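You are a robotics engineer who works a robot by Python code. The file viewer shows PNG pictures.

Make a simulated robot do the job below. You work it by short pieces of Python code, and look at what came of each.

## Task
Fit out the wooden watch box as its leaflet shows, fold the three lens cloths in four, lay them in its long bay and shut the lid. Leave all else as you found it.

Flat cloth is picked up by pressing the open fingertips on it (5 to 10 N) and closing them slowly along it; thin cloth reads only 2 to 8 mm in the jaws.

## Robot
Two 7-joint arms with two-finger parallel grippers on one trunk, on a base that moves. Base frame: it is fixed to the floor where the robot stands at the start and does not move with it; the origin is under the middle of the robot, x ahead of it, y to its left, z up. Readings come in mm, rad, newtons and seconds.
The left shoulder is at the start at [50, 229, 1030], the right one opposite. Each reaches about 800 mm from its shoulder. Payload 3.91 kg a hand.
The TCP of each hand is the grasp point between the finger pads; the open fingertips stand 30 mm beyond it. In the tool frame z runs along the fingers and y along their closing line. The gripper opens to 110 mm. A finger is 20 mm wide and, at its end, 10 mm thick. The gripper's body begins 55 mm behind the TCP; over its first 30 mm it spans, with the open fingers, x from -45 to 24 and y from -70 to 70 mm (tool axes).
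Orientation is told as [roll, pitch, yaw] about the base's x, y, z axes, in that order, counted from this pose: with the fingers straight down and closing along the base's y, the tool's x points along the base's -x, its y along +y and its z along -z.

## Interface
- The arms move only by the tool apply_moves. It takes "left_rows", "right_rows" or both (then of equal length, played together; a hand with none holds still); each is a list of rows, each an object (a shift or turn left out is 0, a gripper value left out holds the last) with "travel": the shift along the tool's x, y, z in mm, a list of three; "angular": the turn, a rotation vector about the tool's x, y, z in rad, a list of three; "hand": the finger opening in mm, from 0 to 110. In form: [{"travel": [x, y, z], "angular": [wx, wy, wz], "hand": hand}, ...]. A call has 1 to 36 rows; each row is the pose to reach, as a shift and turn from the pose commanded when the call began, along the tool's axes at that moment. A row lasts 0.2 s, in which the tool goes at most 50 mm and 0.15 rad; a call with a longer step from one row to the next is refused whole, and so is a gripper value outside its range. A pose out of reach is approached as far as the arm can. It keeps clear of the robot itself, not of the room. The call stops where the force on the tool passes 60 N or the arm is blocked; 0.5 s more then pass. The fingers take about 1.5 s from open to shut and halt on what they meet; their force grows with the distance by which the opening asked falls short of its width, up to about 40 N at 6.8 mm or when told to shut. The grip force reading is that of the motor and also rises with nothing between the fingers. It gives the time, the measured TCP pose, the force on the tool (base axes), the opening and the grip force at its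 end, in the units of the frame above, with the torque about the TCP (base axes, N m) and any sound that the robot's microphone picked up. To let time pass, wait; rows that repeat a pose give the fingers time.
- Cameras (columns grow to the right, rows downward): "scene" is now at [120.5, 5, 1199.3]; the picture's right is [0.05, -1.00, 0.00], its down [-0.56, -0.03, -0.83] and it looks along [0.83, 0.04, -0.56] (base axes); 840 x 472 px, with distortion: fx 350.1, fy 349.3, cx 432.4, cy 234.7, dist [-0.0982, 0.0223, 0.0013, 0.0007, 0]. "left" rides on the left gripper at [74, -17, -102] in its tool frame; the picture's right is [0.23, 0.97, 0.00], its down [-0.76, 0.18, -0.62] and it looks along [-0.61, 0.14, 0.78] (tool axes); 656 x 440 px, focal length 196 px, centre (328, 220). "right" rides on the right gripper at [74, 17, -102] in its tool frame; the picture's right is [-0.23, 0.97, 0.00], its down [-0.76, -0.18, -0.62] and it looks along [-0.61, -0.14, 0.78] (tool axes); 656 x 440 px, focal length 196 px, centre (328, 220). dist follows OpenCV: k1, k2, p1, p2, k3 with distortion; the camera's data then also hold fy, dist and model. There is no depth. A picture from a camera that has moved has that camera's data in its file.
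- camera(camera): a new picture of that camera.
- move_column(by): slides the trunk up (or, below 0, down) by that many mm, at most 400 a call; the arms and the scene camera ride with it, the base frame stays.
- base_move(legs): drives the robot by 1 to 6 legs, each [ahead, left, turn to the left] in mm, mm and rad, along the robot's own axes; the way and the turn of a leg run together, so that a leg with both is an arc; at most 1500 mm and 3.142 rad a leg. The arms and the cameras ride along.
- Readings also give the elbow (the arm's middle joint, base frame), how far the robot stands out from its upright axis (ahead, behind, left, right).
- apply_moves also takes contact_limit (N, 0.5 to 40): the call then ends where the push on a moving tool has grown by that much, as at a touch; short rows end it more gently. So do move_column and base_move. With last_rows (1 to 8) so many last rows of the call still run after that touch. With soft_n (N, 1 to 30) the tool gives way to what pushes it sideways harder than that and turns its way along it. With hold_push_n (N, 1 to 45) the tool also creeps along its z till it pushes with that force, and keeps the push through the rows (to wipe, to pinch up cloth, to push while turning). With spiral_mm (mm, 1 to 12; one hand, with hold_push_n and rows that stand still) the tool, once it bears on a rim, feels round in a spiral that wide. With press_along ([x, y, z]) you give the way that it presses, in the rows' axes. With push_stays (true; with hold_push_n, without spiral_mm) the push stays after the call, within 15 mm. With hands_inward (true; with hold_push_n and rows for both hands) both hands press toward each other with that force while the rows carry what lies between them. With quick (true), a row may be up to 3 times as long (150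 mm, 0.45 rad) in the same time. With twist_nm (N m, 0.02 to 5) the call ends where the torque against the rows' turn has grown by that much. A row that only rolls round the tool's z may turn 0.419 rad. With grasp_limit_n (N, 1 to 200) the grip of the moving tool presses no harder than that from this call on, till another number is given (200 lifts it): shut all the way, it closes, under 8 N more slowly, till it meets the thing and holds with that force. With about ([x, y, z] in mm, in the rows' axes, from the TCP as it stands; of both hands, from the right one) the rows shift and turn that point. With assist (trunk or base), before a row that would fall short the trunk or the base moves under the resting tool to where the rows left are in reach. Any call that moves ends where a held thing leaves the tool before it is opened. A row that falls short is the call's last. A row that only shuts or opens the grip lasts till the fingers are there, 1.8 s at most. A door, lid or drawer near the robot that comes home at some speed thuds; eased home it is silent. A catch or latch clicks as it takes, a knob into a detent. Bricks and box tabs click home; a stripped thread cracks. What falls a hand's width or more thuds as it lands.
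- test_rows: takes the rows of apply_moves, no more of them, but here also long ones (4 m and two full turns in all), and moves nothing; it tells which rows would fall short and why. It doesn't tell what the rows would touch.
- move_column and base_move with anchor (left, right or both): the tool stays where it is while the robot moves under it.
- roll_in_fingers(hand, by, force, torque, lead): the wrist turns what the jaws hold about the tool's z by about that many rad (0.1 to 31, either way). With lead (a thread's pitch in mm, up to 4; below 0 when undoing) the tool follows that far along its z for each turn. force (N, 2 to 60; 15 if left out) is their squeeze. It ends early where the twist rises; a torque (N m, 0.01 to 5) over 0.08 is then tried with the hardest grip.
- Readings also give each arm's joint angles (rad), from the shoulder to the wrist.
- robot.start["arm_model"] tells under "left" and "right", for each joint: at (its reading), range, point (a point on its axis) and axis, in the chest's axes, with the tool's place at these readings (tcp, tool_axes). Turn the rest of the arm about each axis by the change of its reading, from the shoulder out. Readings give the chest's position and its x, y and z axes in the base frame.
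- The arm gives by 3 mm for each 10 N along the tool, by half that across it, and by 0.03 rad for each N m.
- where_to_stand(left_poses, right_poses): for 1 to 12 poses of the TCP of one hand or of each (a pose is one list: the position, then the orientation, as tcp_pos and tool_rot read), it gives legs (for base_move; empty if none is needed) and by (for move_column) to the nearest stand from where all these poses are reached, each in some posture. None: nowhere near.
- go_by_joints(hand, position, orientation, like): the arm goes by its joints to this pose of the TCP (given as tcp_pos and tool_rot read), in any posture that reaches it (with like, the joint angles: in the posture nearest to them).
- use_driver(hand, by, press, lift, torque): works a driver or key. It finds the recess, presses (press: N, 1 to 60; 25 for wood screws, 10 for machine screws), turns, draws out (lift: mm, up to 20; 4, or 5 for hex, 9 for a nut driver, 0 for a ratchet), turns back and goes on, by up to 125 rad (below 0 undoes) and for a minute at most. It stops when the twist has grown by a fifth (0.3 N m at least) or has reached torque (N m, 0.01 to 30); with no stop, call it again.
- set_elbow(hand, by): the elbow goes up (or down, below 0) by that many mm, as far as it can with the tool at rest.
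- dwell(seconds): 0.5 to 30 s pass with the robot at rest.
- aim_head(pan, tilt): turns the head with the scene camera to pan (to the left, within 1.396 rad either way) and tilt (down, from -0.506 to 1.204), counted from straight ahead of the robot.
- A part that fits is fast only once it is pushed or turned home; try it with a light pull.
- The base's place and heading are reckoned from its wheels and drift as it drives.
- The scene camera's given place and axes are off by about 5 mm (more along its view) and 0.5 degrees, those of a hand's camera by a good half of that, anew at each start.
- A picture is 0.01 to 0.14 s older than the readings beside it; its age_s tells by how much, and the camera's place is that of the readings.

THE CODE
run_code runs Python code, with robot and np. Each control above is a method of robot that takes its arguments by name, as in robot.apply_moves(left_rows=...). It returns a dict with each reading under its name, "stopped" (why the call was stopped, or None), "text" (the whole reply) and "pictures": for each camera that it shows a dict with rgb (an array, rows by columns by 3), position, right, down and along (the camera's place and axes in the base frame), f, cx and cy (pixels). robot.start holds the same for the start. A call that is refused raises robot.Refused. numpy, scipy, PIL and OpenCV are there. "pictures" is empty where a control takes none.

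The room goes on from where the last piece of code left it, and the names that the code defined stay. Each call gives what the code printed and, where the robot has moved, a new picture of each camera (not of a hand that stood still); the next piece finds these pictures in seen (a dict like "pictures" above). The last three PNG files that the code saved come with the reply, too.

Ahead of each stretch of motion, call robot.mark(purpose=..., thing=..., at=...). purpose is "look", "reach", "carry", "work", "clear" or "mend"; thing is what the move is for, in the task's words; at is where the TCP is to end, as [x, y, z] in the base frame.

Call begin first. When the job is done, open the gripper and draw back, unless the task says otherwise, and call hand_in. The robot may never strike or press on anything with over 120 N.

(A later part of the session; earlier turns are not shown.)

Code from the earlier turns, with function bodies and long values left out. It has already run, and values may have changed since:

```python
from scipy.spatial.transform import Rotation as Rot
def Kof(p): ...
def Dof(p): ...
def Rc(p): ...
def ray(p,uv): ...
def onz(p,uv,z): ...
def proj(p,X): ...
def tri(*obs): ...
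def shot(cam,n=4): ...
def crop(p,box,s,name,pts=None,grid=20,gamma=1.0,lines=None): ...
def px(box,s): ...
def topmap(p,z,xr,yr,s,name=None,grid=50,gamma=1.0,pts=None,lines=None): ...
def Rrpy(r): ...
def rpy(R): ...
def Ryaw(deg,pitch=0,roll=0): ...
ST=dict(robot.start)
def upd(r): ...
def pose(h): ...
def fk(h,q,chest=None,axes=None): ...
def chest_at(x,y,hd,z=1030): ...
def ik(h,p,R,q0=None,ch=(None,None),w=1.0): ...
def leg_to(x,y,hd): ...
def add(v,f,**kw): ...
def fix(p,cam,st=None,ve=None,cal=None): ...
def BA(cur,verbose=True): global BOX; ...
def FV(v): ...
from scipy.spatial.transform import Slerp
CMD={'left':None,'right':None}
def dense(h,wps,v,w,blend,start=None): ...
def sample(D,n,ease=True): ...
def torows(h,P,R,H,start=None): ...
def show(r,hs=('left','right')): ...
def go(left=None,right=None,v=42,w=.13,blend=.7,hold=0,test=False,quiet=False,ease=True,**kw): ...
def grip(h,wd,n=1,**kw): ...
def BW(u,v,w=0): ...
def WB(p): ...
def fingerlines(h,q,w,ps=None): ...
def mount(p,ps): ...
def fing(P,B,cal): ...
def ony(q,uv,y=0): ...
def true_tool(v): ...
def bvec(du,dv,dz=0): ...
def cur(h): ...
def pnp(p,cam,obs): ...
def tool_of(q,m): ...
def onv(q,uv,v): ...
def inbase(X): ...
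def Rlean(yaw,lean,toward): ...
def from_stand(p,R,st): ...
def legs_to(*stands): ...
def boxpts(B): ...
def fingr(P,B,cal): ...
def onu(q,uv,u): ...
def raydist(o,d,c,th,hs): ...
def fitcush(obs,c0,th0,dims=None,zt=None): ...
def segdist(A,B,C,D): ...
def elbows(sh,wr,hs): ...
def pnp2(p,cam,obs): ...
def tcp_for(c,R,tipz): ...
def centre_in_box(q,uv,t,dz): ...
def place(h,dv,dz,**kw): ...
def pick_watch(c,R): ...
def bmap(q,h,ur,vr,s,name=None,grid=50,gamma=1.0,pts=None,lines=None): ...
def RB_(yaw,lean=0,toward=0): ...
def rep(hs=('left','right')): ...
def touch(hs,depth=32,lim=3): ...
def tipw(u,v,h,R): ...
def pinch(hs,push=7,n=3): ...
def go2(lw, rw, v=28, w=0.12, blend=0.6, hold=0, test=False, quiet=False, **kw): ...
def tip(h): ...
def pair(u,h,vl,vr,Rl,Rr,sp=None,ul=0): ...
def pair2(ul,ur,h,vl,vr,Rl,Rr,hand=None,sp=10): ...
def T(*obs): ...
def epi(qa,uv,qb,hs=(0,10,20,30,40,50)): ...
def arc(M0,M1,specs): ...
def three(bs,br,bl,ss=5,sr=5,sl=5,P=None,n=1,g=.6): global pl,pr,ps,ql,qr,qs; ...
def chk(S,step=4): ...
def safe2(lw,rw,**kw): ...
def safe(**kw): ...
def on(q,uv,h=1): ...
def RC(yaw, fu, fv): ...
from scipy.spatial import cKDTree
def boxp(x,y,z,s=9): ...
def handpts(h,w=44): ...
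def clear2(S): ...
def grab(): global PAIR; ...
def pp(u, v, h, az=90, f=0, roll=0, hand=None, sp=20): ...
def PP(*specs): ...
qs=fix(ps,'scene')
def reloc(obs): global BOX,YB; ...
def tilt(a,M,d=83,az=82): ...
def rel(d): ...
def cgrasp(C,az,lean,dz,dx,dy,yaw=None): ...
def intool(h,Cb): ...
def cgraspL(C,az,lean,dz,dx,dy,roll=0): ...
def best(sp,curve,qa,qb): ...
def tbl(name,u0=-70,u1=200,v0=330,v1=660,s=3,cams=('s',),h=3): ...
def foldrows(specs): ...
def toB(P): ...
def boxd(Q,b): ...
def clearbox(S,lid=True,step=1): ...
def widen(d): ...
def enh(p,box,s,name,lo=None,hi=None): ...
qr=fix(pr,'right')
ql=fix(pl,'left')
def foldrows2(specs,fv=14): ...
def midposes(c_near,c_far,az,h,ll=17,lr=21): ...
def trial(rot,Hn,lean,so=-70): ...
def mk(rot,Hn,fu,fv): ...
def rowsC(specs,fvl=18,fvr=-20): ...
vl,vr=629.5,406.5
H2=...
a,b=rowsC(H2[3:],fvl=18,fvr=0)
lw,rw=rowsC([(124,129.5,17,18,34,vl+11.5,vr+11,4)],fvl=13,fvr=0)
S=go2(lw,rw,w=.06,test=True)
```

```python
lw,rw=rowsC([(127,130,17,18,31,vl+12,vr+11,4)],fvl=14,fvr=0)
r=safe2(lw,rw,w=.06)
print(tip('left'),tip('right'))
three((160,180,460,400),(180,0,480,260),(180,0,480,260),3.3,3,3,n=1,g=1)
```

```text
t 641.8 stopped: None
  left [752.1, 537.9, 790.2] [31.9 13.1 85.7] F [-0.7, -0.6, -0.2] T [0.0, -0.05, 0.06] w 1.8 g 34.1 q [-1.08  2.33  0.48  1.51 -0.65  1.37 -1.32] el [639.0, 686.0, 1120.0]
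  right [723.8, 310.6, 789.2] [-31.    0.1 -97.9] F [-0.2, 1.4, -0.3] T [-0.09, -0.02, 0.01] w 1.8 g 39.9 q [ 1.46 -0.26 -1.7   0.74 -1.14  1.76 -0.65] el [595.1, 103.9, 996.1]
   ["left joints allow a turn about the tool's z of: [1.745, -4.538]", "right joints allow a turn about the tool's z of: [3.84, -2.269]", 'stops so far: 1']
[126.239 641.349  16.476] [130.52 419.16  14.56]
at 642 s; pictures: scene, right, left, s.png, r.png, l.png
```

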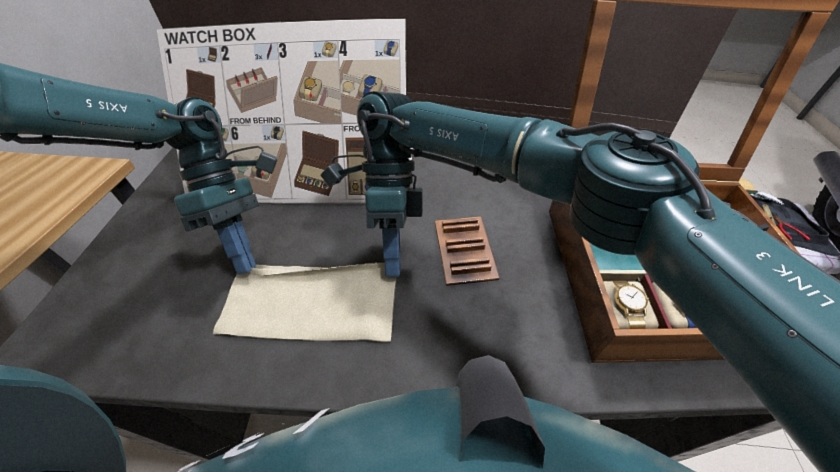

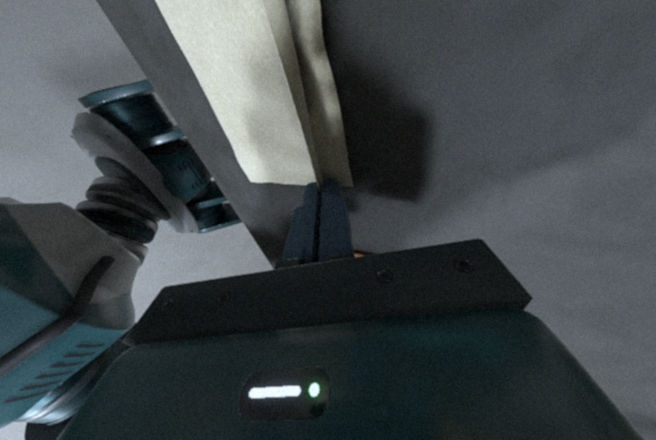

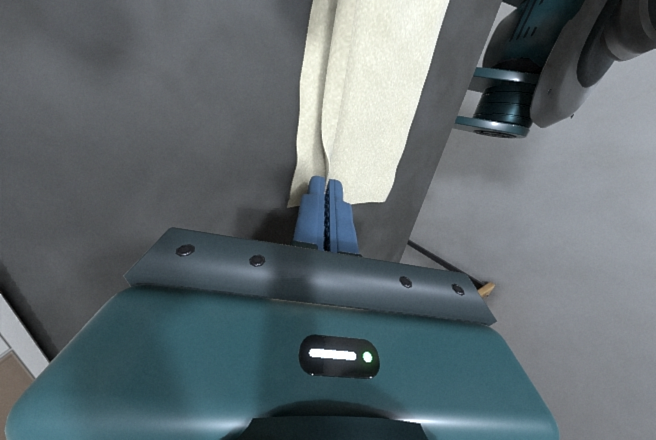

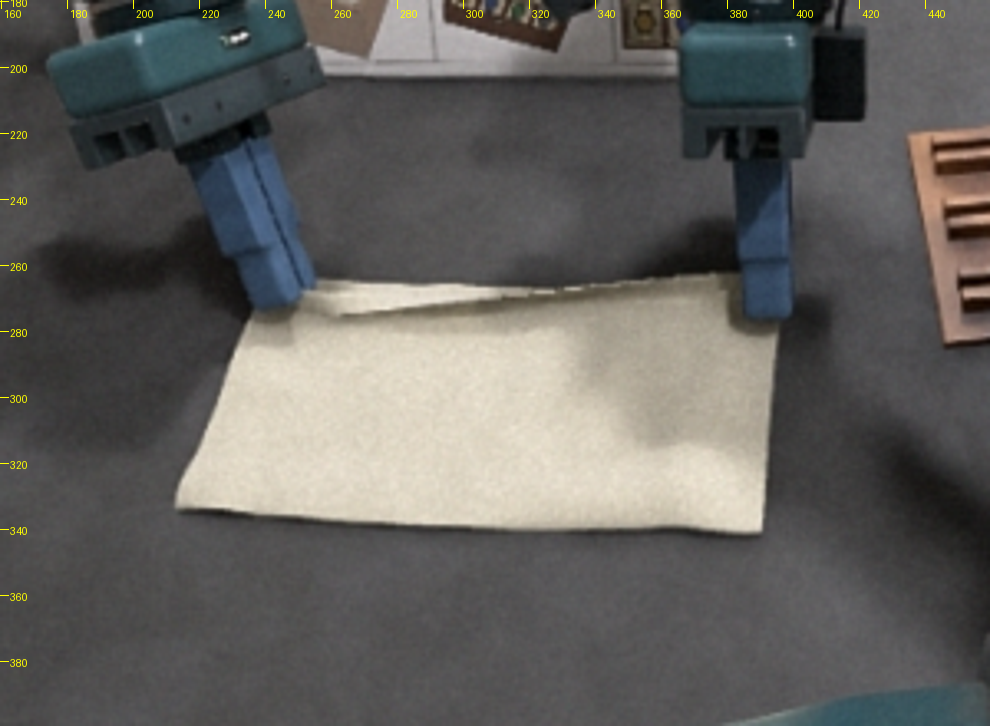

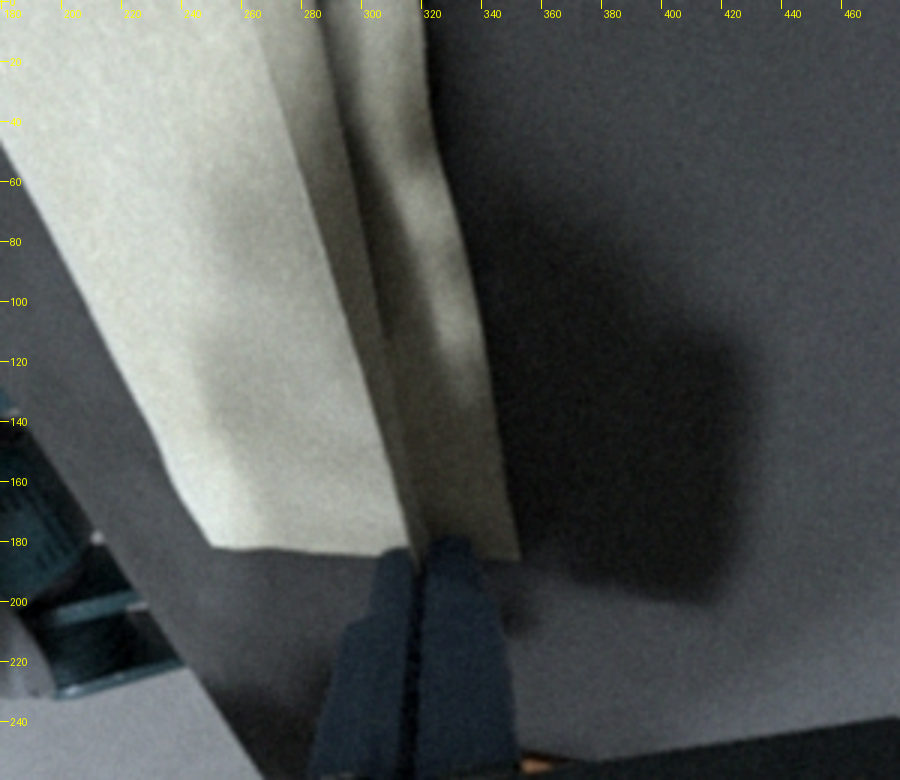

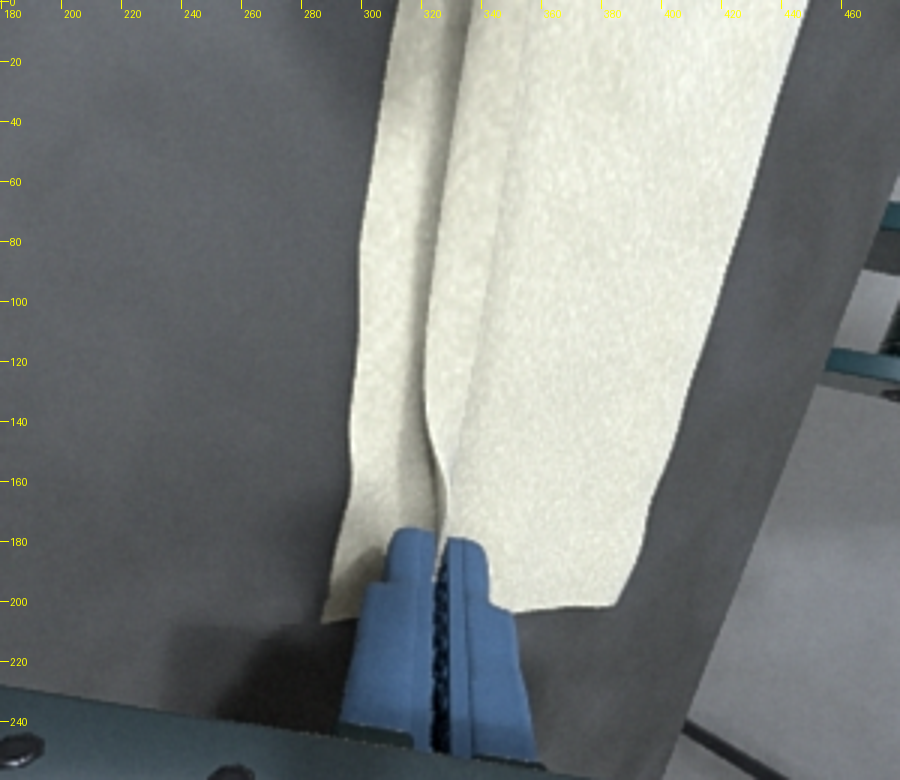

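```python
vl2,vr2=vl+12,vr+11
O=[(127,130,18,19.5,31,vl2,vr2,4,90,270,18)]
W_=[(139,142,16,17,22,vl2,vr2,4,90,270,20),(150,152,19,20,14,vl2+3,vr2-3,5,90,270,22),(152,152,58,60,6,vl2+6,vr2-6,12,90,270,26)]
lw,rw=rowsC(O,fvl=14,fvr=0)
robot.mark(purpose='clear',thing='cream lens cloth after the first fold',at=rowsC(W_)[0][-1][0].round().tolist())
r=safe2(lw,rw,hold=2,quiet=True)
lw,rw=rowsC(W_,fvl=12,fvr=-3)
if r: r=safe2(lw,rw,w=.07)
print(tip('left'),tip('right'))
three((160,180,460,400),(150,0,450,260),(220,0,520,260),3.3,3,3,n=2,g=1)
```

```text
t 646.5 stopped: None
  left [765.7, 541.9, 835.5] [ 6.3 12.  82.9] F [0.0, -0.5, -0.3] T [0.09, 0.01, -0.01] w 26.4 g 0.2 q [-0.7   2.16  0.36  1.83 -0.94  1.07 -1.13] el [576.0, 737.0, 1157.2]
  right [732.7, 301.2, 834.9] [ -6.3   2.9 -98.2] F [0.3, 0.9, -0.1] T [-0.11, 0.06, 0.01] w 25.3 g 0.1 q [ 1.65 -0.04 -1.7   1.29 -1.34  1.46 -0.36] el [595.0, 33.9, 1052.0]
   ["left joints allow a turn about the tool's z of: [1.92, -4.538]", "right joints allow a turn about the tool's z of: [3.491, -2.618]", 'stops so far: 1']
[151.387 647.837  57.406] [152.823 412.63   56.195]
at 647 s; pictures: scene, right, left, s.png, r.png, l.png
```

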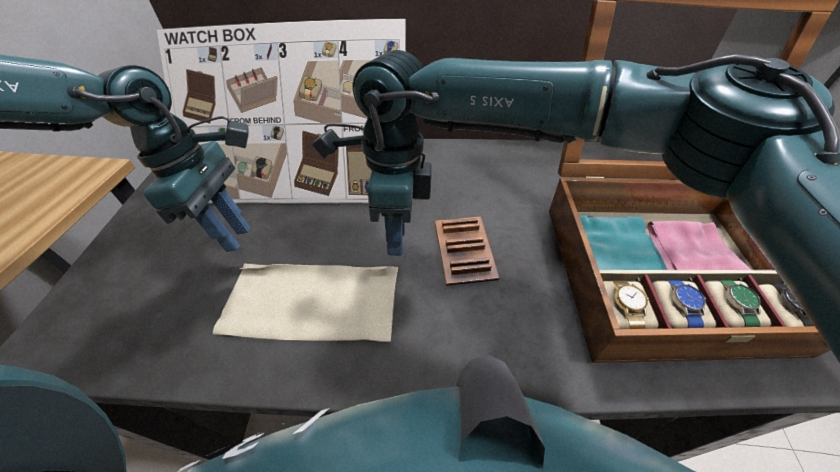

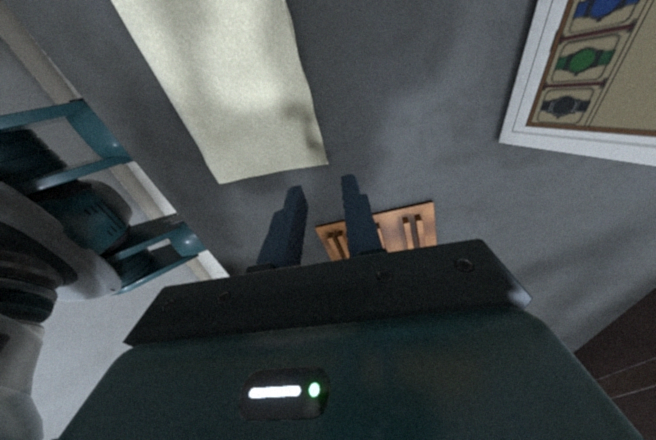

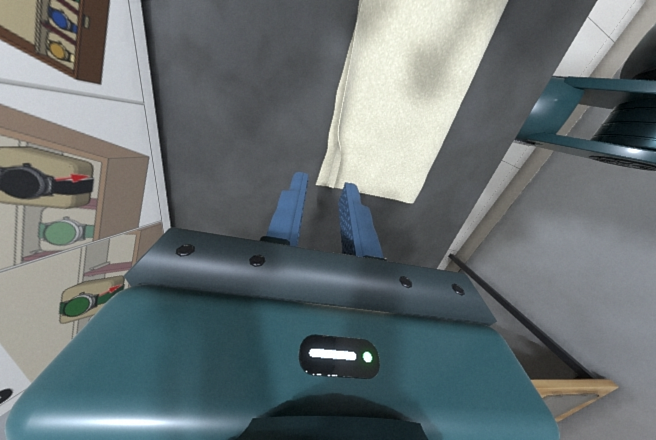

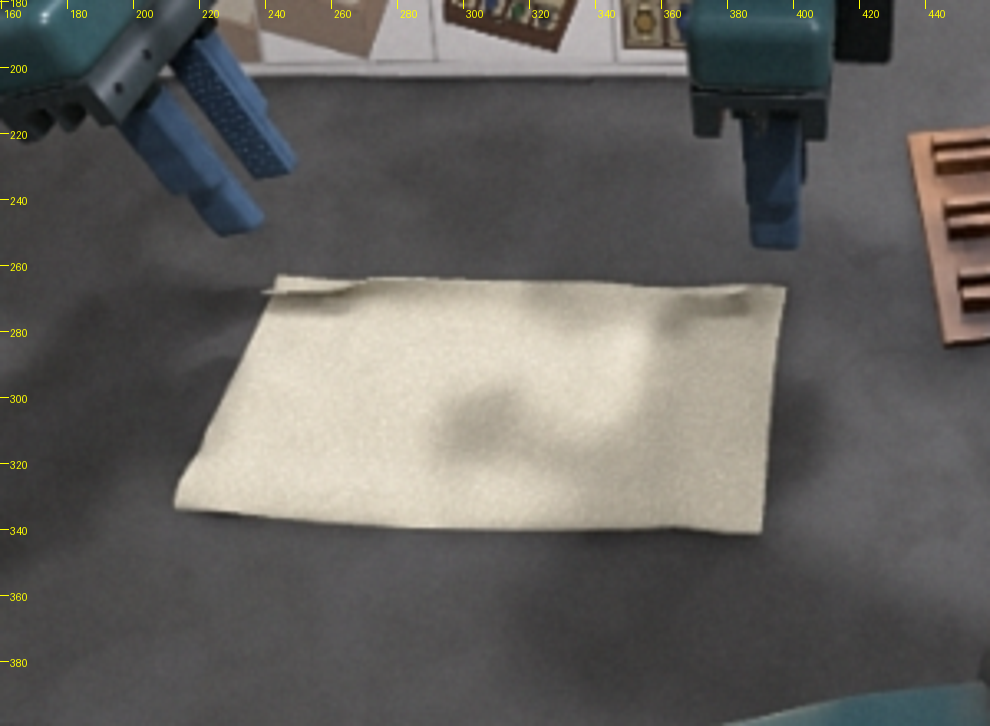

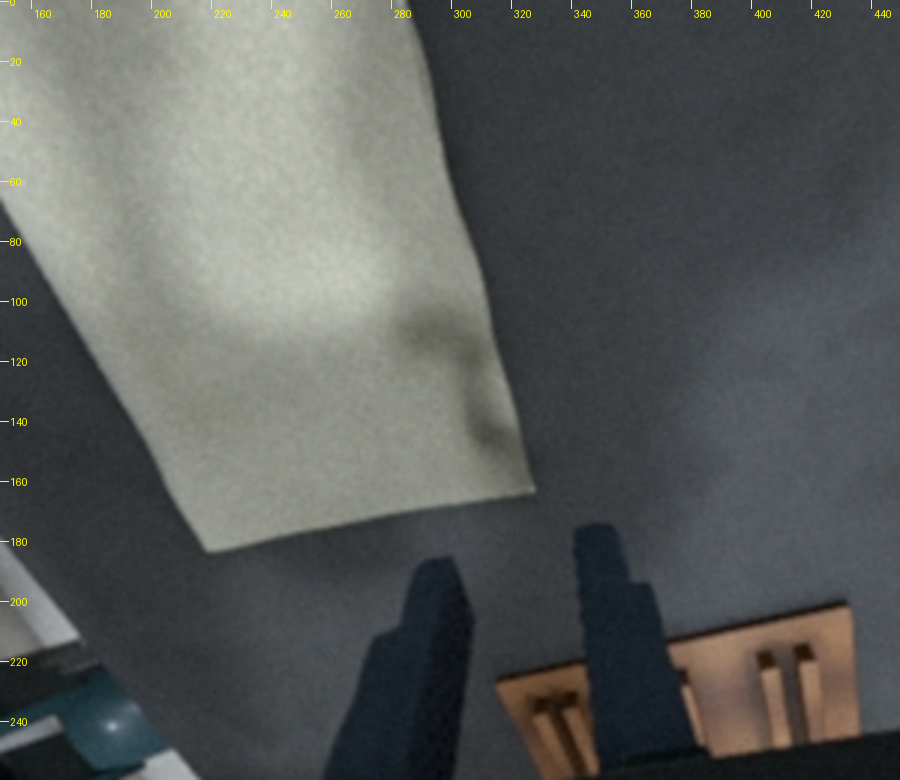

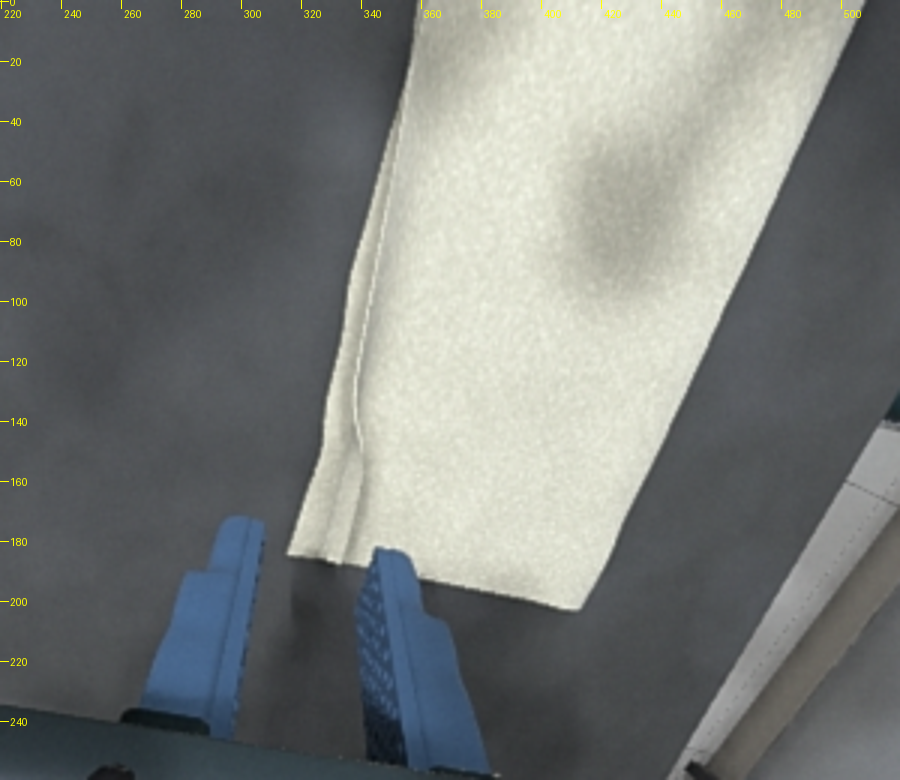

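```python
print('far-left',on(ql,(316,184),2),on(qs,(243.5,263),2),'near-left',on(ql,(413,202),3),on(qs,(212,333),3))
print('far-right',on(qr,(328,163.5),2),on(qs,(397.5,266.5),2),'near-right',on(qr,(219,183),2),on(qs,(390,340.5),2))
print('mid near',on(qs,(300,339),3),'mid far',on(qs,(320,265),3))
az=0
L,R=midposes((42,538),(128,538),az,20)
L2,R2=midposes((36,526),(134,552),az,52)
Rm1=RC(133,12,8);Rm2=RC(228,-14,-6)
lw=[(tipw(146,612,66,Rm1),Rm1,50,36),(L2[0],L2[1],78,30),(L[0],L[1],80,16)]
rw=[(tipw(85,465,66,Rm2),Rm2,50,36),(R2[0],R2[1],78,30),(R[0],R[1],80,16)]
S=go2(lw,rw,test=True);print(clear2(S));chk(S,4)
def vgrab(Lp,Rp):
    global PAIR
    C={'left':Lp,'right':Rp};tp={h:C[h][0]+30*C[h][1][:,2] for h in C};M=(tp['left']+tp['right'])/2
    d=tp['left']-tp['right'];a=np.arctan2(d[1],d[0]);Z=Rot.from_rotvec([0,0,a-np.pi/2]).as_matrix()
    PAIR={h:(Z.T@(C[h][0]-M),Z.T@C[h][1]) for h in C}
vgrab(L,R);vb=68
A0=[(85,538,140,0,0,0,0,40)]
A1=[(60,440,165,22,3,0,0,40),(20,300,185,48,8,0,0,40),(-25,170,185,70,14,0,0,36),(-52,86,168,78,18,0,0,26),(-55,vb,124,79,19,0,0,30)]
A2=[(25,vb,113,87,13,0,0,30),(120,vb,91,90,7,0,0,30),(184,vb,55,90,-2,0,0,30),(213,vb,33,90,-11,0,0,30)]
a,b=PP(*(A0+A1+A2))
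S=go2(lw+a,rw+b,test=True)
```

```text
far-left [148.5 660.7   2. ] [149.8 663.1   2. ] near-left [ 30.3 662.1   3. ] [ 28.8 663.6   3. ]
far-right [148.9 413.7   2. ] [146.9 417.5   2. ] near-right [ 25.4 414.2   2. ] [ 26.4 418.1   2. ]
mid near [ 24.9 537.6   3. ] mid far [147.3 537.6   3. ]
18 rows; right hand would fall short: row 17, 18 (row 17: joint 2 at its end (1 is at the shoulder); short by 8.0 mm and 0.0 rad; no clear posture reaches the last pose from here; it does with the base 0.0 mm ahead and 100.0 to the left; it does with the tool turned by [0.244, -0.035, 0.087] rad about the base axes; with assist the robot looks for a place from which the rows are in reach)
[63, 54, 50, 53, 62, 51, 41, 35, 29, 20, 11, 6, 10, 25, 36, 35, 32, 29]
left 0 [152. 645.  59.] [-0.69  2.18  0.35  1.83 -0.93  1.06 -1.07] 0.0 [-58. 816. 412.]
left 4 [148. 625.  63.] [-0.7   2.34  0.31  1.83 -0.8   1.04 -0.64] 0.0 [-36. 782. 439.]
left 8 [144. 599.  63.] [-0.72  2.52  0.27  1.82 -0.66  1.   -0.21] 0.0 [-15. 738. 462.]
left 12 [137. 567.  55.] [-0.83  2.55  0.45  1.82 -0.78  1.09  0.42] 0.0 [  7. 727. 445.]
left 16 [129. 540.  26.] [-0.99  2.55  0.6   1.81 -0.9   1.12  0.78] 0.0 [ 31. 723. 412.]
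left -1 [128. 538.  20.] [-1.01  2.55  0.61  1.81 -0.91  1.11  0.8 ] 0.0 [ 34. 722. 407.]
right 0 [147. 416.  60.] [ 1.66 -0.02 -1.7   1.35 -1.36  1.43 -0.25] 0.0 [ 57. 122. 308.]
right 4 [108. 447.  64.] [ 1.71 -0.03 -1.71  1.63 -1.56  1.3   0.48] 0.0 [ 56. 125. 323.]
right 8 [ 75. 478.  63.] [ 1.75 -0.16 -1.73  1.72 -1.72  1.34  1.17] 0.0 [ 52. 166. 332.]
right 12 [ 49. 511.  56.] [ 1.74 -0.33 -1.73  1.65 -1.77  1.42  1.72] 0.0 [ 41. 217. 326.]
right 16 [ 41. 536.  26.] [ 1.29 -0.38 -1.57  1.57 -2.19  1.74  1.8 ] 7.9 [ 28. 233. 205.]
right -1 [ 42. 538.  20.] [ 1.26 -0.38 -1.57  1.56 -2.22  1.74  1.78] 8.8 [ 26. 233. 198.]
sep [229, 216, 204, 193, 182, 172, 162, 151, 139, 128, 119, 111, 105, 102, 99, 93, 88, 86]
49 rows; left hand would fall short: row 20, 21, 22, 23, 24, 25, 26, 27, 28, 29, 30, 31, 32, 33, 34, 35, 36 (row 20: joint 1, 2 at its end (1 is at the shoulder); short by 6.0 mm and 0.017 rad; the last pose is in reach with the trunk moved by 100.0 mm; with assist the robot looks for a place from which the rows are in reach)
right hand would fall short: row 13, 14, 15 (row 13: joint 2 at its end (1 is at the shoulder); short by 5.0 mm and 0.0 rad; another posture of the arm reaches the last pose; with assist the robot looks for a place from which the rows are in reach)
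at 647 s; pictures: scene
```

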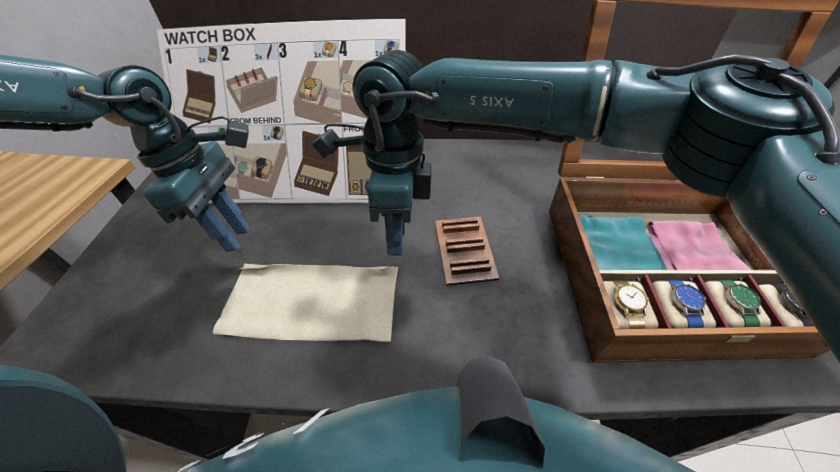

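```python
qn=np.array(ST['left_joint angles'])
def simj(qa,qb,h='left'):
    for t in np.linspace(0,1,9):
        q=qa*(1-t)+qb*t;P,Rt=fk(h,q);print('  ',round(t,2),WB(P[-1]+30*Rt[:,2]).round(),'el',WB(P[3]).round(),'tilt',round(np.degrees(np.arccos(-Rt[2,2]))))
Rh=RB_(170,12,0);qt,e_=ik('left',tipw(120,600,130,Rh),Rh,[1.8,1.0,-1.87,1.9,-1.25,1.5,1.0]);print(qt.round(2),e_);simj(qn,qt)
# poses near the shoulder's straight-out position
for tp,R_ in[((60,680,110),RC(130,8,8)),((80,720,110),RC(130,8,8)),((100,700,90),RC(130,0,8)),((60,650,90),RC(130,0,8)),((110,680,90),RC(130,-10,8))]:
    q=qn.copy();p0,R0=cur('left');sl=Slerp([0,1],Rot.from_matrix([R0,R_]))
    for t in np.linspace(0,1,8): q,e_=ik('left',p0*(1-t)+tipw(*tp,R_)*t,sl(t).as_matrix(),q)
    q2,e2=ik('left',tipw(*tp,R_),R_,[2,1.45,-1.9,q[3],-1.3,1.6,q[6]])
    print(tp,q.round(2),q2.round(2),round(e2,1))
```

```text
[ 1.93  1.07 -1.81  1.92 -1.22  1.71  0.76] 0.0018739529493920803
   0.0 [151. 648.  57.] el [-61. 820. 407.] tilt 14
   0.12 [134. 711.  80.] el [-119.  850.  403.] tilt 13
   0.25 [111. 737.  82.] el [-162.  872.  375.] tilt 17
   0.38 [ 96. 729.  72.] el [-181.  884.  332.] tilt 23
   0.5 [ 93. 697.  63.] el [-172.  887.  291.] tilt 28
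   0.62 [ 97. 655.  65.] el [-141.  881.  265.] tilt 30
   0.75 [103. 618.  77.] el [-99. 868. 262.] tilt 28
   0.88 [110. 597.  98.] el [-58. 849. 287.] tilt 21
   1.0 [120. 600. 130.] el [-32. 827. 337.] tilt 12
(60, 680, 110) [-0.09  2.18 -0.12  2.12 -0.91  1.15 -0.44] [ 2.03  1.53 -1.88  2.12 -1.28  1.7  -0.16] 0.0
(80, 720, 110) [-0.1   2.14 -0.15  1.98 -0.92  1.22 -0.56] [ 2.02  1.54 -1.89  1.98 -1.31  1.74 -0.31] 0.0
(100, 700, 90) [-0.13  2.13 -0.14  2.06 -1.02  1.02 -0.47] [ 1.99  1.54 -1.91  2.06 -1.41  1.56 -0.26] 0.0
(60, 650, 90) [-0.09  2.21 -0.14  2.28 -1.04  0.92 -0.29] [ 2.    1.55 -1.9   2.28 -1.41  1.54 -0.05] 0.0
(110, 680, 90) [-0.06  2.16 -0.2   2.2  -1.16  0.82 -0.33] [ 1.99  1.59 -1.91  2.2  -1.53  1.42 -0.18] 0.0
at 647 s; pictures: none, as the robot has not moved
```

```python
Rh=RB_(160,12,0);ph=tipw(122,615,112,Rh);qt,e_=ik('left',ph,Rh,[1.8,1.0,-1.87,1.9,-1.25,1.5,1.0]);print(qt.round(2),e_);simj(qn,qt)
pr_,Rr_=pose('right');CR=pr_+handpts('right',26)@Rr_.T;cl=[]
for t in np.linspace(0,1,12):
    P,Rt=fk('left',qn*(1-t)+qt*t);cl.append(round(float(cKDTree(P[-1]+handpts('left',26)@Rt.T).query(CR)[0].min())))
print(cl)
if min(cl)>30:
    robot.mark(purpose='reach',thing='cream lens cloth, middle line (left arm takes the posture that reaches the box)',at=ph.round().tolist())
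    r=upd(robot.go_by_joints(hand='left',position=ph.tolist(),orientation=[float(x) for x in rpy(Rh)],like=qt.tolist()));CMD['left']=None;show(r);print(tip('left'))
```

```text
[ 1.89  1.11 -1.82  1.92 -1.26  1.69  0.54] 0.00311410435373806
   0.0 [151. 648.  57.] el [-61. 820. 407.] tilt 14
   0.12 [134. 713.  78.] el [-118.  849.  404.] tilt 13
   0.25 [110. 742.  79.] el [-161.  871.  377.] tilt 16
   0.38 [ 94. 737.  68.] el [-181.  884.  337.] tilt 21
   0.5 [ 90. 708.  56.] el [-175.  887.  296.] tilt 26
   0.62 [ 94. 669.  54.] el [-148.  883.  268.] tilt 28
   0.75 [101. 633.  63.] el [-107.  871.  262.] tilt 26
   0.88 [110. 613.  82.] el [-67. 854. 283.] tilt 20
   1.0 [122. 615. 112.] el [-39. 833. 327.] tilt 12
[67, 121, 164, 194, 208, 203, 178, 146, 111, 80, 57, 42]
t 651.6 stopped: None
  left [734.0, 507.3, 890.1] [  4.4 -11.5 151.5] F [0.2, -0.7, -0.7] T [0.14, 0.08, -0.01] w 26.4 g 0.0 q [ 1.85  1.11 -1.76  1.91 -1.27  1.71  0.55] el [599.9, 747.9, 1070.0]
  right [732.8, 301.1, 835.0] [ -6.3   2.9 -98.2] F [-0.2, 0.6, 0.0] T [-0.07, -0.01, 0.01] w 25.3 g 0.0 q [ 1.66 -0.04 -1.72  1.29 -1.32  1.44 -0.36] el [595.0, 35.3, 1057.0]
   ['stops so far: 1']
[121.73  615.231 111.861]
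at 652 s; pictures: scene, left
```

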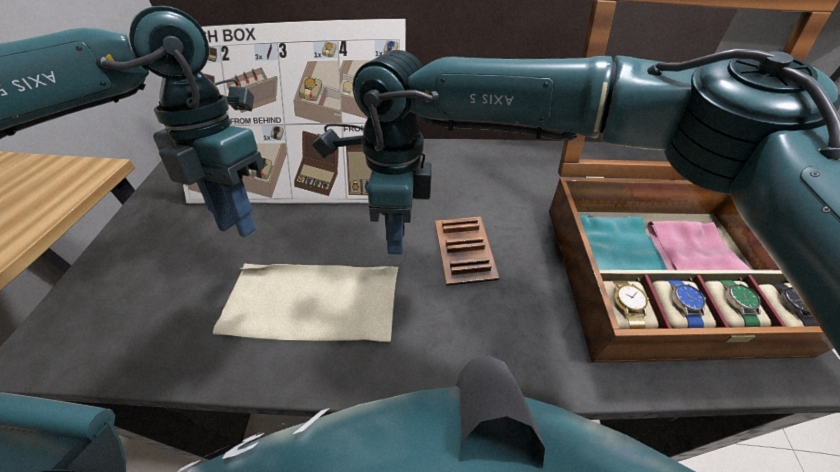

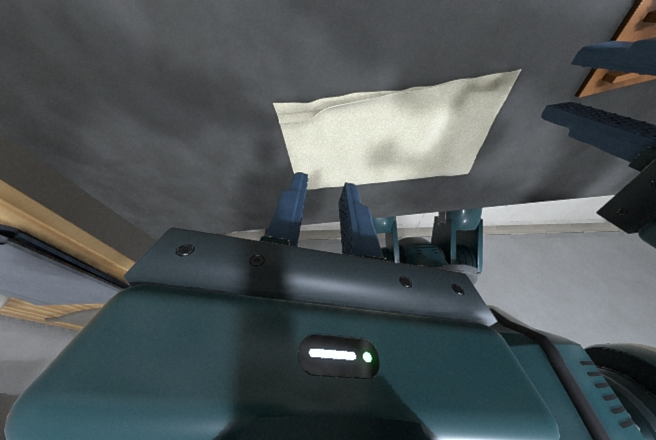

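```python
robot.mark(purpose='reach',thing='cream lens cloth, middle line (short sidestep)',at=R[0].round().tolist())
r=upd(robot.base_move(legs=[[-3,35,0]]));CMD['left']=CMD['right']=None;show(r);print(ST['robot x, y, heading'],tip('left'),tip('right'))
three((180,200,480,400),None,None,3.3,n=2,g=1)
tbl('t.png',-20,180,380,690,2.5,('s','l'))
```

```text
t 652.8 stopped: None
  left [739.1, 541.5, 890.1] [  4.5 -11.4 151.4] F [0.4, -0.8, -0.3] T [0.15, 0.09, -0.02] w 26.4 g 0.1 q [ 1.85  1.11 -1.76  1.91 -1.27  1.71  0.54] el [606.0, 781.9, 1069.9]
  right [737.9, 335.4, 835.0] [ -6.3   2.9 -98.3] F [0.0, 0.9, -0.1] T [-0.1, 0.01, 0.01] w 25.3 g 0.1 q [ 1.66 -0.04 -1.72  1.29 -1.32  1.44 -0.36] el [599.9, 69.0, 1057.0]
   ['stops so far: 1']
[296.7, 340.7, -0.228] [121.923 649.755 111.86 ] [153.11  447.225  56.295]
at 653 s; pictures: scene, right, left, s.png, t.png
```

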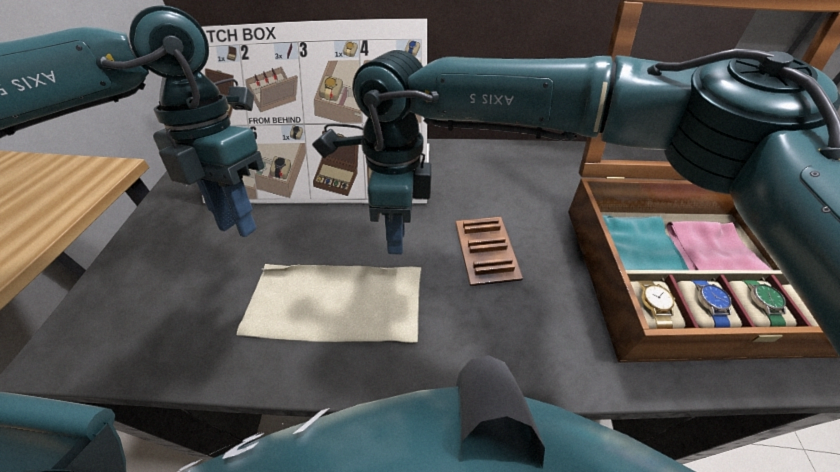

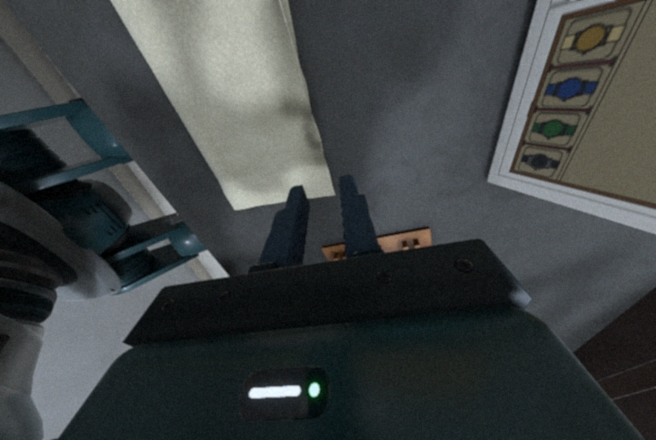

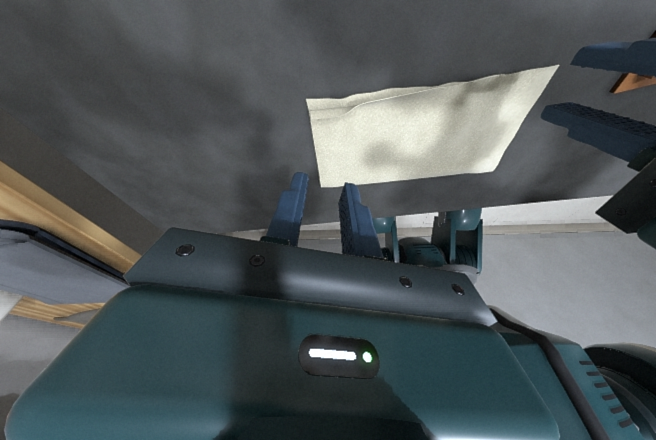

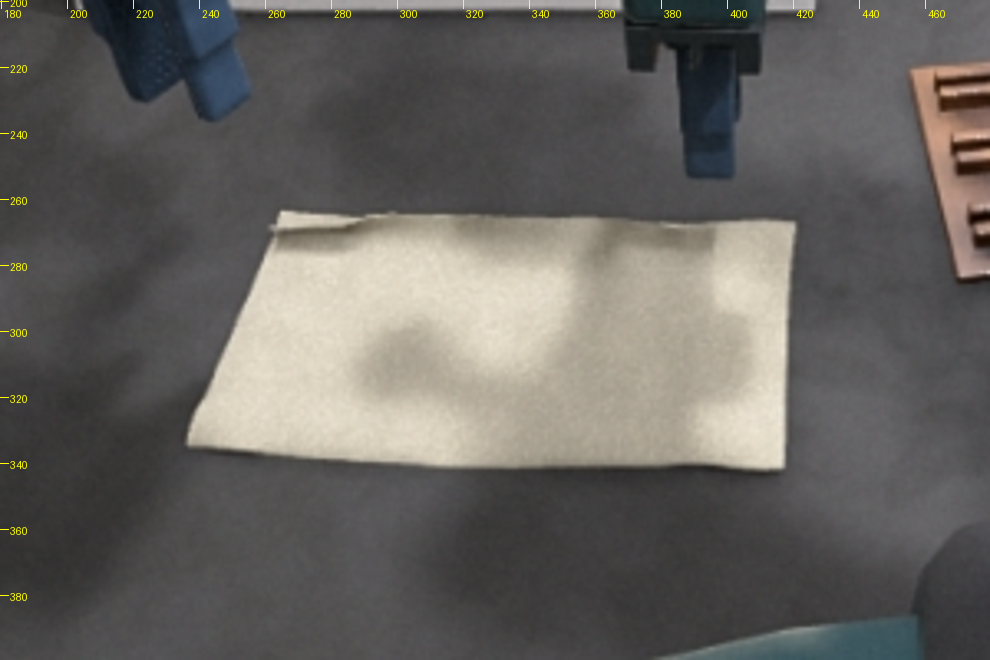

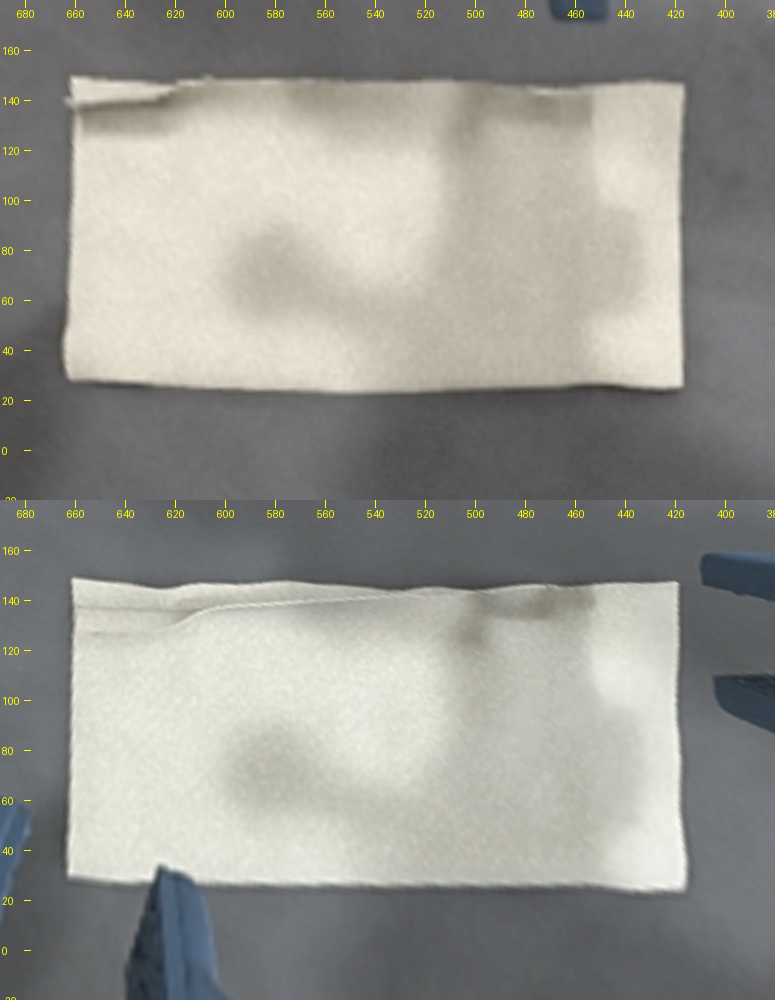

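```python
L,R=midposes((42.5,539.3),(127.5,539.5),0,20)
L2,R2=midposes((36,532),(134,552),0,50)
Rm1=RC(168,16,2);Rm2=RC(226,-16,-5)
lw=[(tipw(134,622,92,Rm1),Rm1,50,36),(L2[0],L2[1],78,30),(L[0],L[1],80,16)]
rw=[(tipw(72,482,62,Rm2),Rm2,50,36),(R2[0],R2[1],78,30),(R[0],R[1],80,16)]
S=go2(lw,rw,test=True);c=clear2(S);print(c);chk(S,6)
if min(c)>20:
    robot.mark(purpose='reach',thing='cream lens cloth, middle line for the second fold',at=L[0].round().tolist())
    r=safe2(lw,rw)
    if r:
        print(tip('left'),tip('right'))
        three(None,None,None);tbl('t.png',-20,180,380,690,2.5,('r','l'))
```

```text
18 rows; every row is in reach
[37, 28, 22, 21, 20, 20, 19, 17, 8, 6, 6, 11, 17, 27, 36, 35, 31, 29]
left 0 [123. 648. 110.] [ 1.84  1.1  -1.77  1.91 -1.27  1.71  0.55] 0.0 [-36. 868. 321.]
left 6 [132. 625.  94.] [ 1.8   1.02 -1.78  1.83 -1.23  1.67  0.66] 0.0 [-14. 851. 319.]
left 12 [134. 572.  62.] [ 1.73  0.86 -1.82  1.8  -1.24  1.58  0.94] 0.0 [ 23. 816. 313.]
left -1 [128. 539.  20.] [ 1.66  0.76 -1.85  1.79 -1.29  1.48  1.06] 0.0 [ 43. 792. 298.]
right 0 [147. 450.  57.] [ 1.67 -0.03 -1.72  1.35 -1.34  1.41 -0.26] 0.0 [ 57. 158. 311.]
right 6 [ 82. 478.  61.] [ 1.72 -0.03 -1.72  1.79 -1.71  1.33  0.87] 0.0 [ 56. 161. 325.]
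right 12 [ 46. 518.  53.] [ 1.69 -0.25 -1.72  1.76 -1.83  1.47  1.73] 0.0 [ 49. 226. 316.]
right -1 [ 42. 539.  20.] [ 1.62 -0.35 -1.78  1.66 -1.89  1.48  1.97] 0.0 [ 42. 257. 293.]
sep [206, 196, 186, 178, 170, 164, 159, 153, 142, 129, 118, 109, 103, 100, 98, 93, 87, 85]
at 653 s; pictures: scene
```

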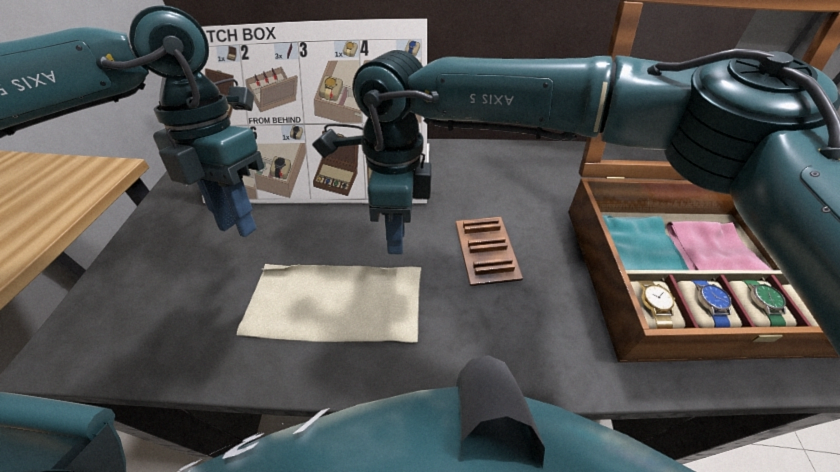

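```python
Rm0=RC(164,15,3);Rm1=RC(172,18,3);Rm3=RC(236,-10,-10);Rm2=RC(196,-21,-5)
lw=[(tipw(130,648,100,Rm0),Rm0,44,36),(tipw(137,618,78,Rm1),Rm1,62,36),(L2[0],L2[1],78,30),(L[0],L[1],80,16)]
rw=[(tipw(92,452,60,Rm3),Rm3,44,36),(tipw(48,490,58,Rm2),Rm2,62,36),(R2[0],R2[1],78,30),(R[0],R[1],80,16)]
S=go2(lw,rw,test=True);c=clear2(S);print(c)
if min(c)>20:
    robot.mark(purpose='reach',thing='cream lens cloth, middle line for the second fold',at=L[0].round().tolist())
    r=safe2(lw,rw)
    if r:
        print(tip('left'),tip('right'))
        three(None,None,None);tbl('t.png',-20,180,380,690,2.5,('r','l'))
```

```text
18 rows; every row is in reach
[42, 42, 45, 51, 59, 66, 67, 65, 62, 59, 56, 52, 36, 32, 36, 35, 31, 29]
t 656.9 stopped: None
  left [731.5, 430.8, 797.3] [ -0.1 -16.8 172. ] F [0.3, -1.0, -0.5] T [0.17, 0.1, -0.03] w 79.4 g 0.0 q [ 1.66  0.76 -1.85  1.79 -1.29  1.48  1.07] el [675.0, 694.0, 1047.1]
  right [627.5, 445.6, 796.8] [  0.2  20.8 171.7] F [0.5, 0.6, -0.4] T [-0.1, 0.03, 0.01] w 79.4 g 0.0 q [ 1.74 -0.38 -1.84  1.66 -1.79  1.37  2.  ] el [593.9, 174.0, 1071.9]
   ["left joints allow a turn about the tool's z of: [4.014, -1.92]", "right joints allow a turn about the tool's z of: [1.047, -4.887]", 'stops so far: 1']
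[127.839 539.285  19.655] [ 42.108 538.976  19.831]
at 657 s; pictures: scene, right, left, t.png
```

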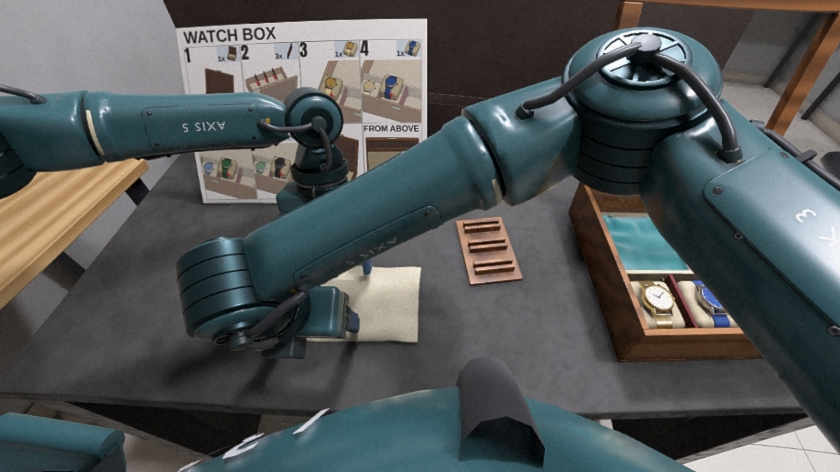

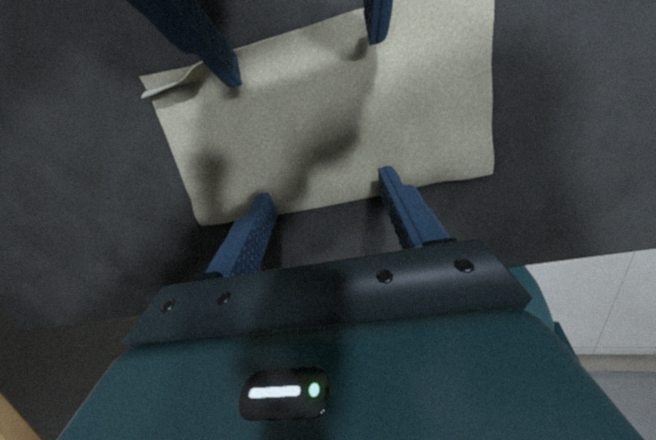

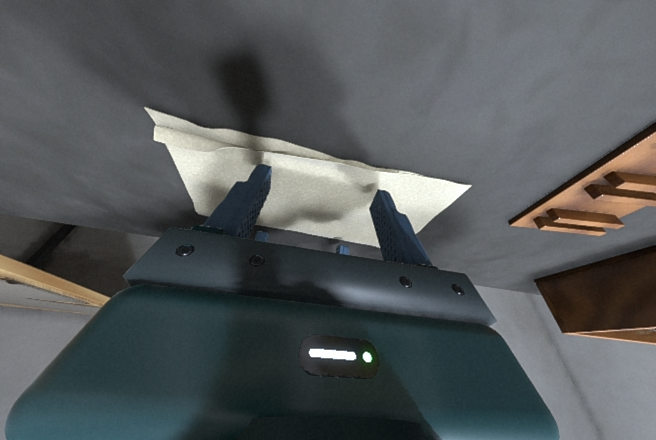

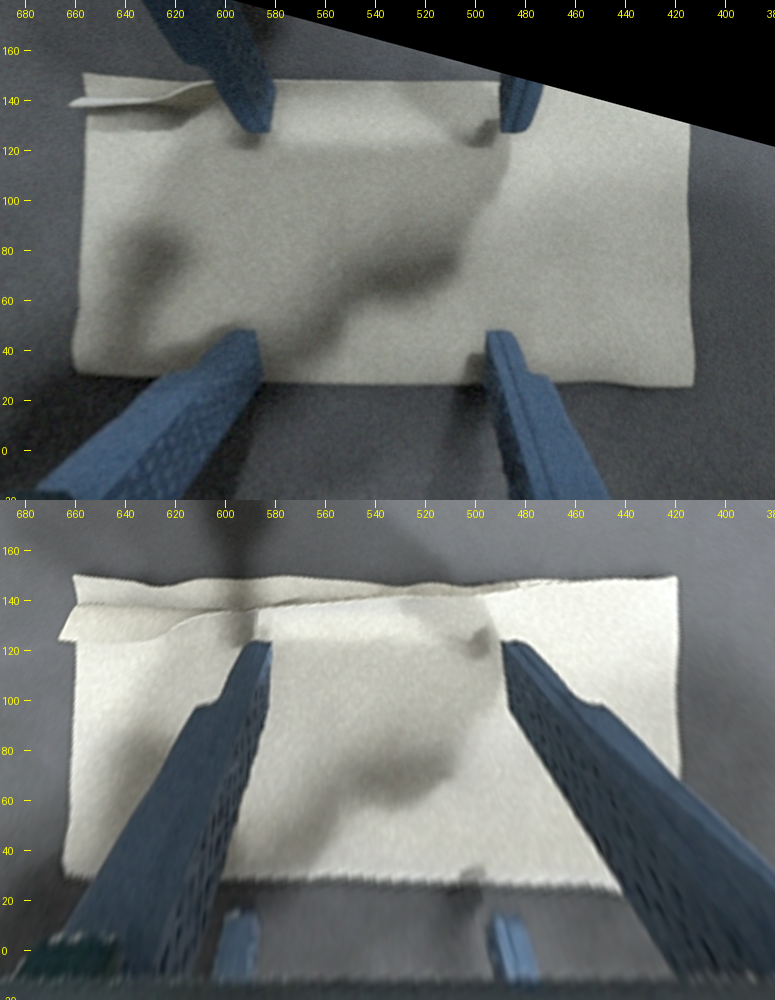

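```python
robot.mark(purpose='work',thing='cream lens cloth: pinch up the middle for the second fold',at=(L[0]-[0,0,16]).round().tolist())
pl_,Rl_=cur('left');pr_,Rr_=cur('right')
r=go(left=[(pl_+bvec(0,.7,-8),Rl_),(pl_+bvec(0,.7,-22),Rl_)],right=[(pr_+bvec(0,-2,-8),Rr_),(pr_+bvec(0,-2,-22),Rr_)],v=4.5,contact_limit=3,blend=0,ease=False,quiet=True)
print(r['stopped'],tip('left'),tip('right'))
if r['stopped'] and max(tip('left')[2],tip('right')[2])<10:
    r=pinch(['left','right'],7,7);print(tip('left'),tip('right'))
```

```text
stopped in row 5 (right hand): the force on the tool changed by as much as was asked; the commanded pose now lies on the row's line, as far along as the tool got [127.81  540.19    5.555] [ 42.83  537.979   6.452]
t 672.0 stopped: None
  left [730.3, 431.0, 782.2] [  0.3 -16.8 172. ] F [-1.1, -0.4, 8.6] T [-0.04, -0.01, 0.01] w 3.3 g 9.2 q [ 1.62  0.76 -1.85  1.78 -1.32  1.45  1.06] el [674.8, 694.0, 1038.2]
  right [628.8, 443.4, 783.0] [ -0.3  21.2 171.6] F [-0.2, -0.4, 7.1] T [-0.03, -0.06, -0.01] w 3.3 g 39.8 q [ 1.71 -0.38 -1.87  1.66 -1.82  1.35  2.01] el [594.9, 173.0, 1063.9]
   ["left joints allow a turn about the tool's z of: [4.014, -1.92]", "right joints allow a turn about the tool's z of: [1.047, -4.887]", 'stops so far: 1']
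left box [135.3 539.3  33.3] yaw 180.2 w 3.3 F [-1.1, -0.4, 8.6] el [ 43. 792. 289.]
right box [ 33.1 537.1  34.1] yaw 179.8 w 3.3 F [-0.2, -0.4, 7.1] el [ 38. 265. 315.]
[126.624 539.102   4.555] [ 43.905 537.231   6.107]
at 672 s; pictures: scene, right, left
```

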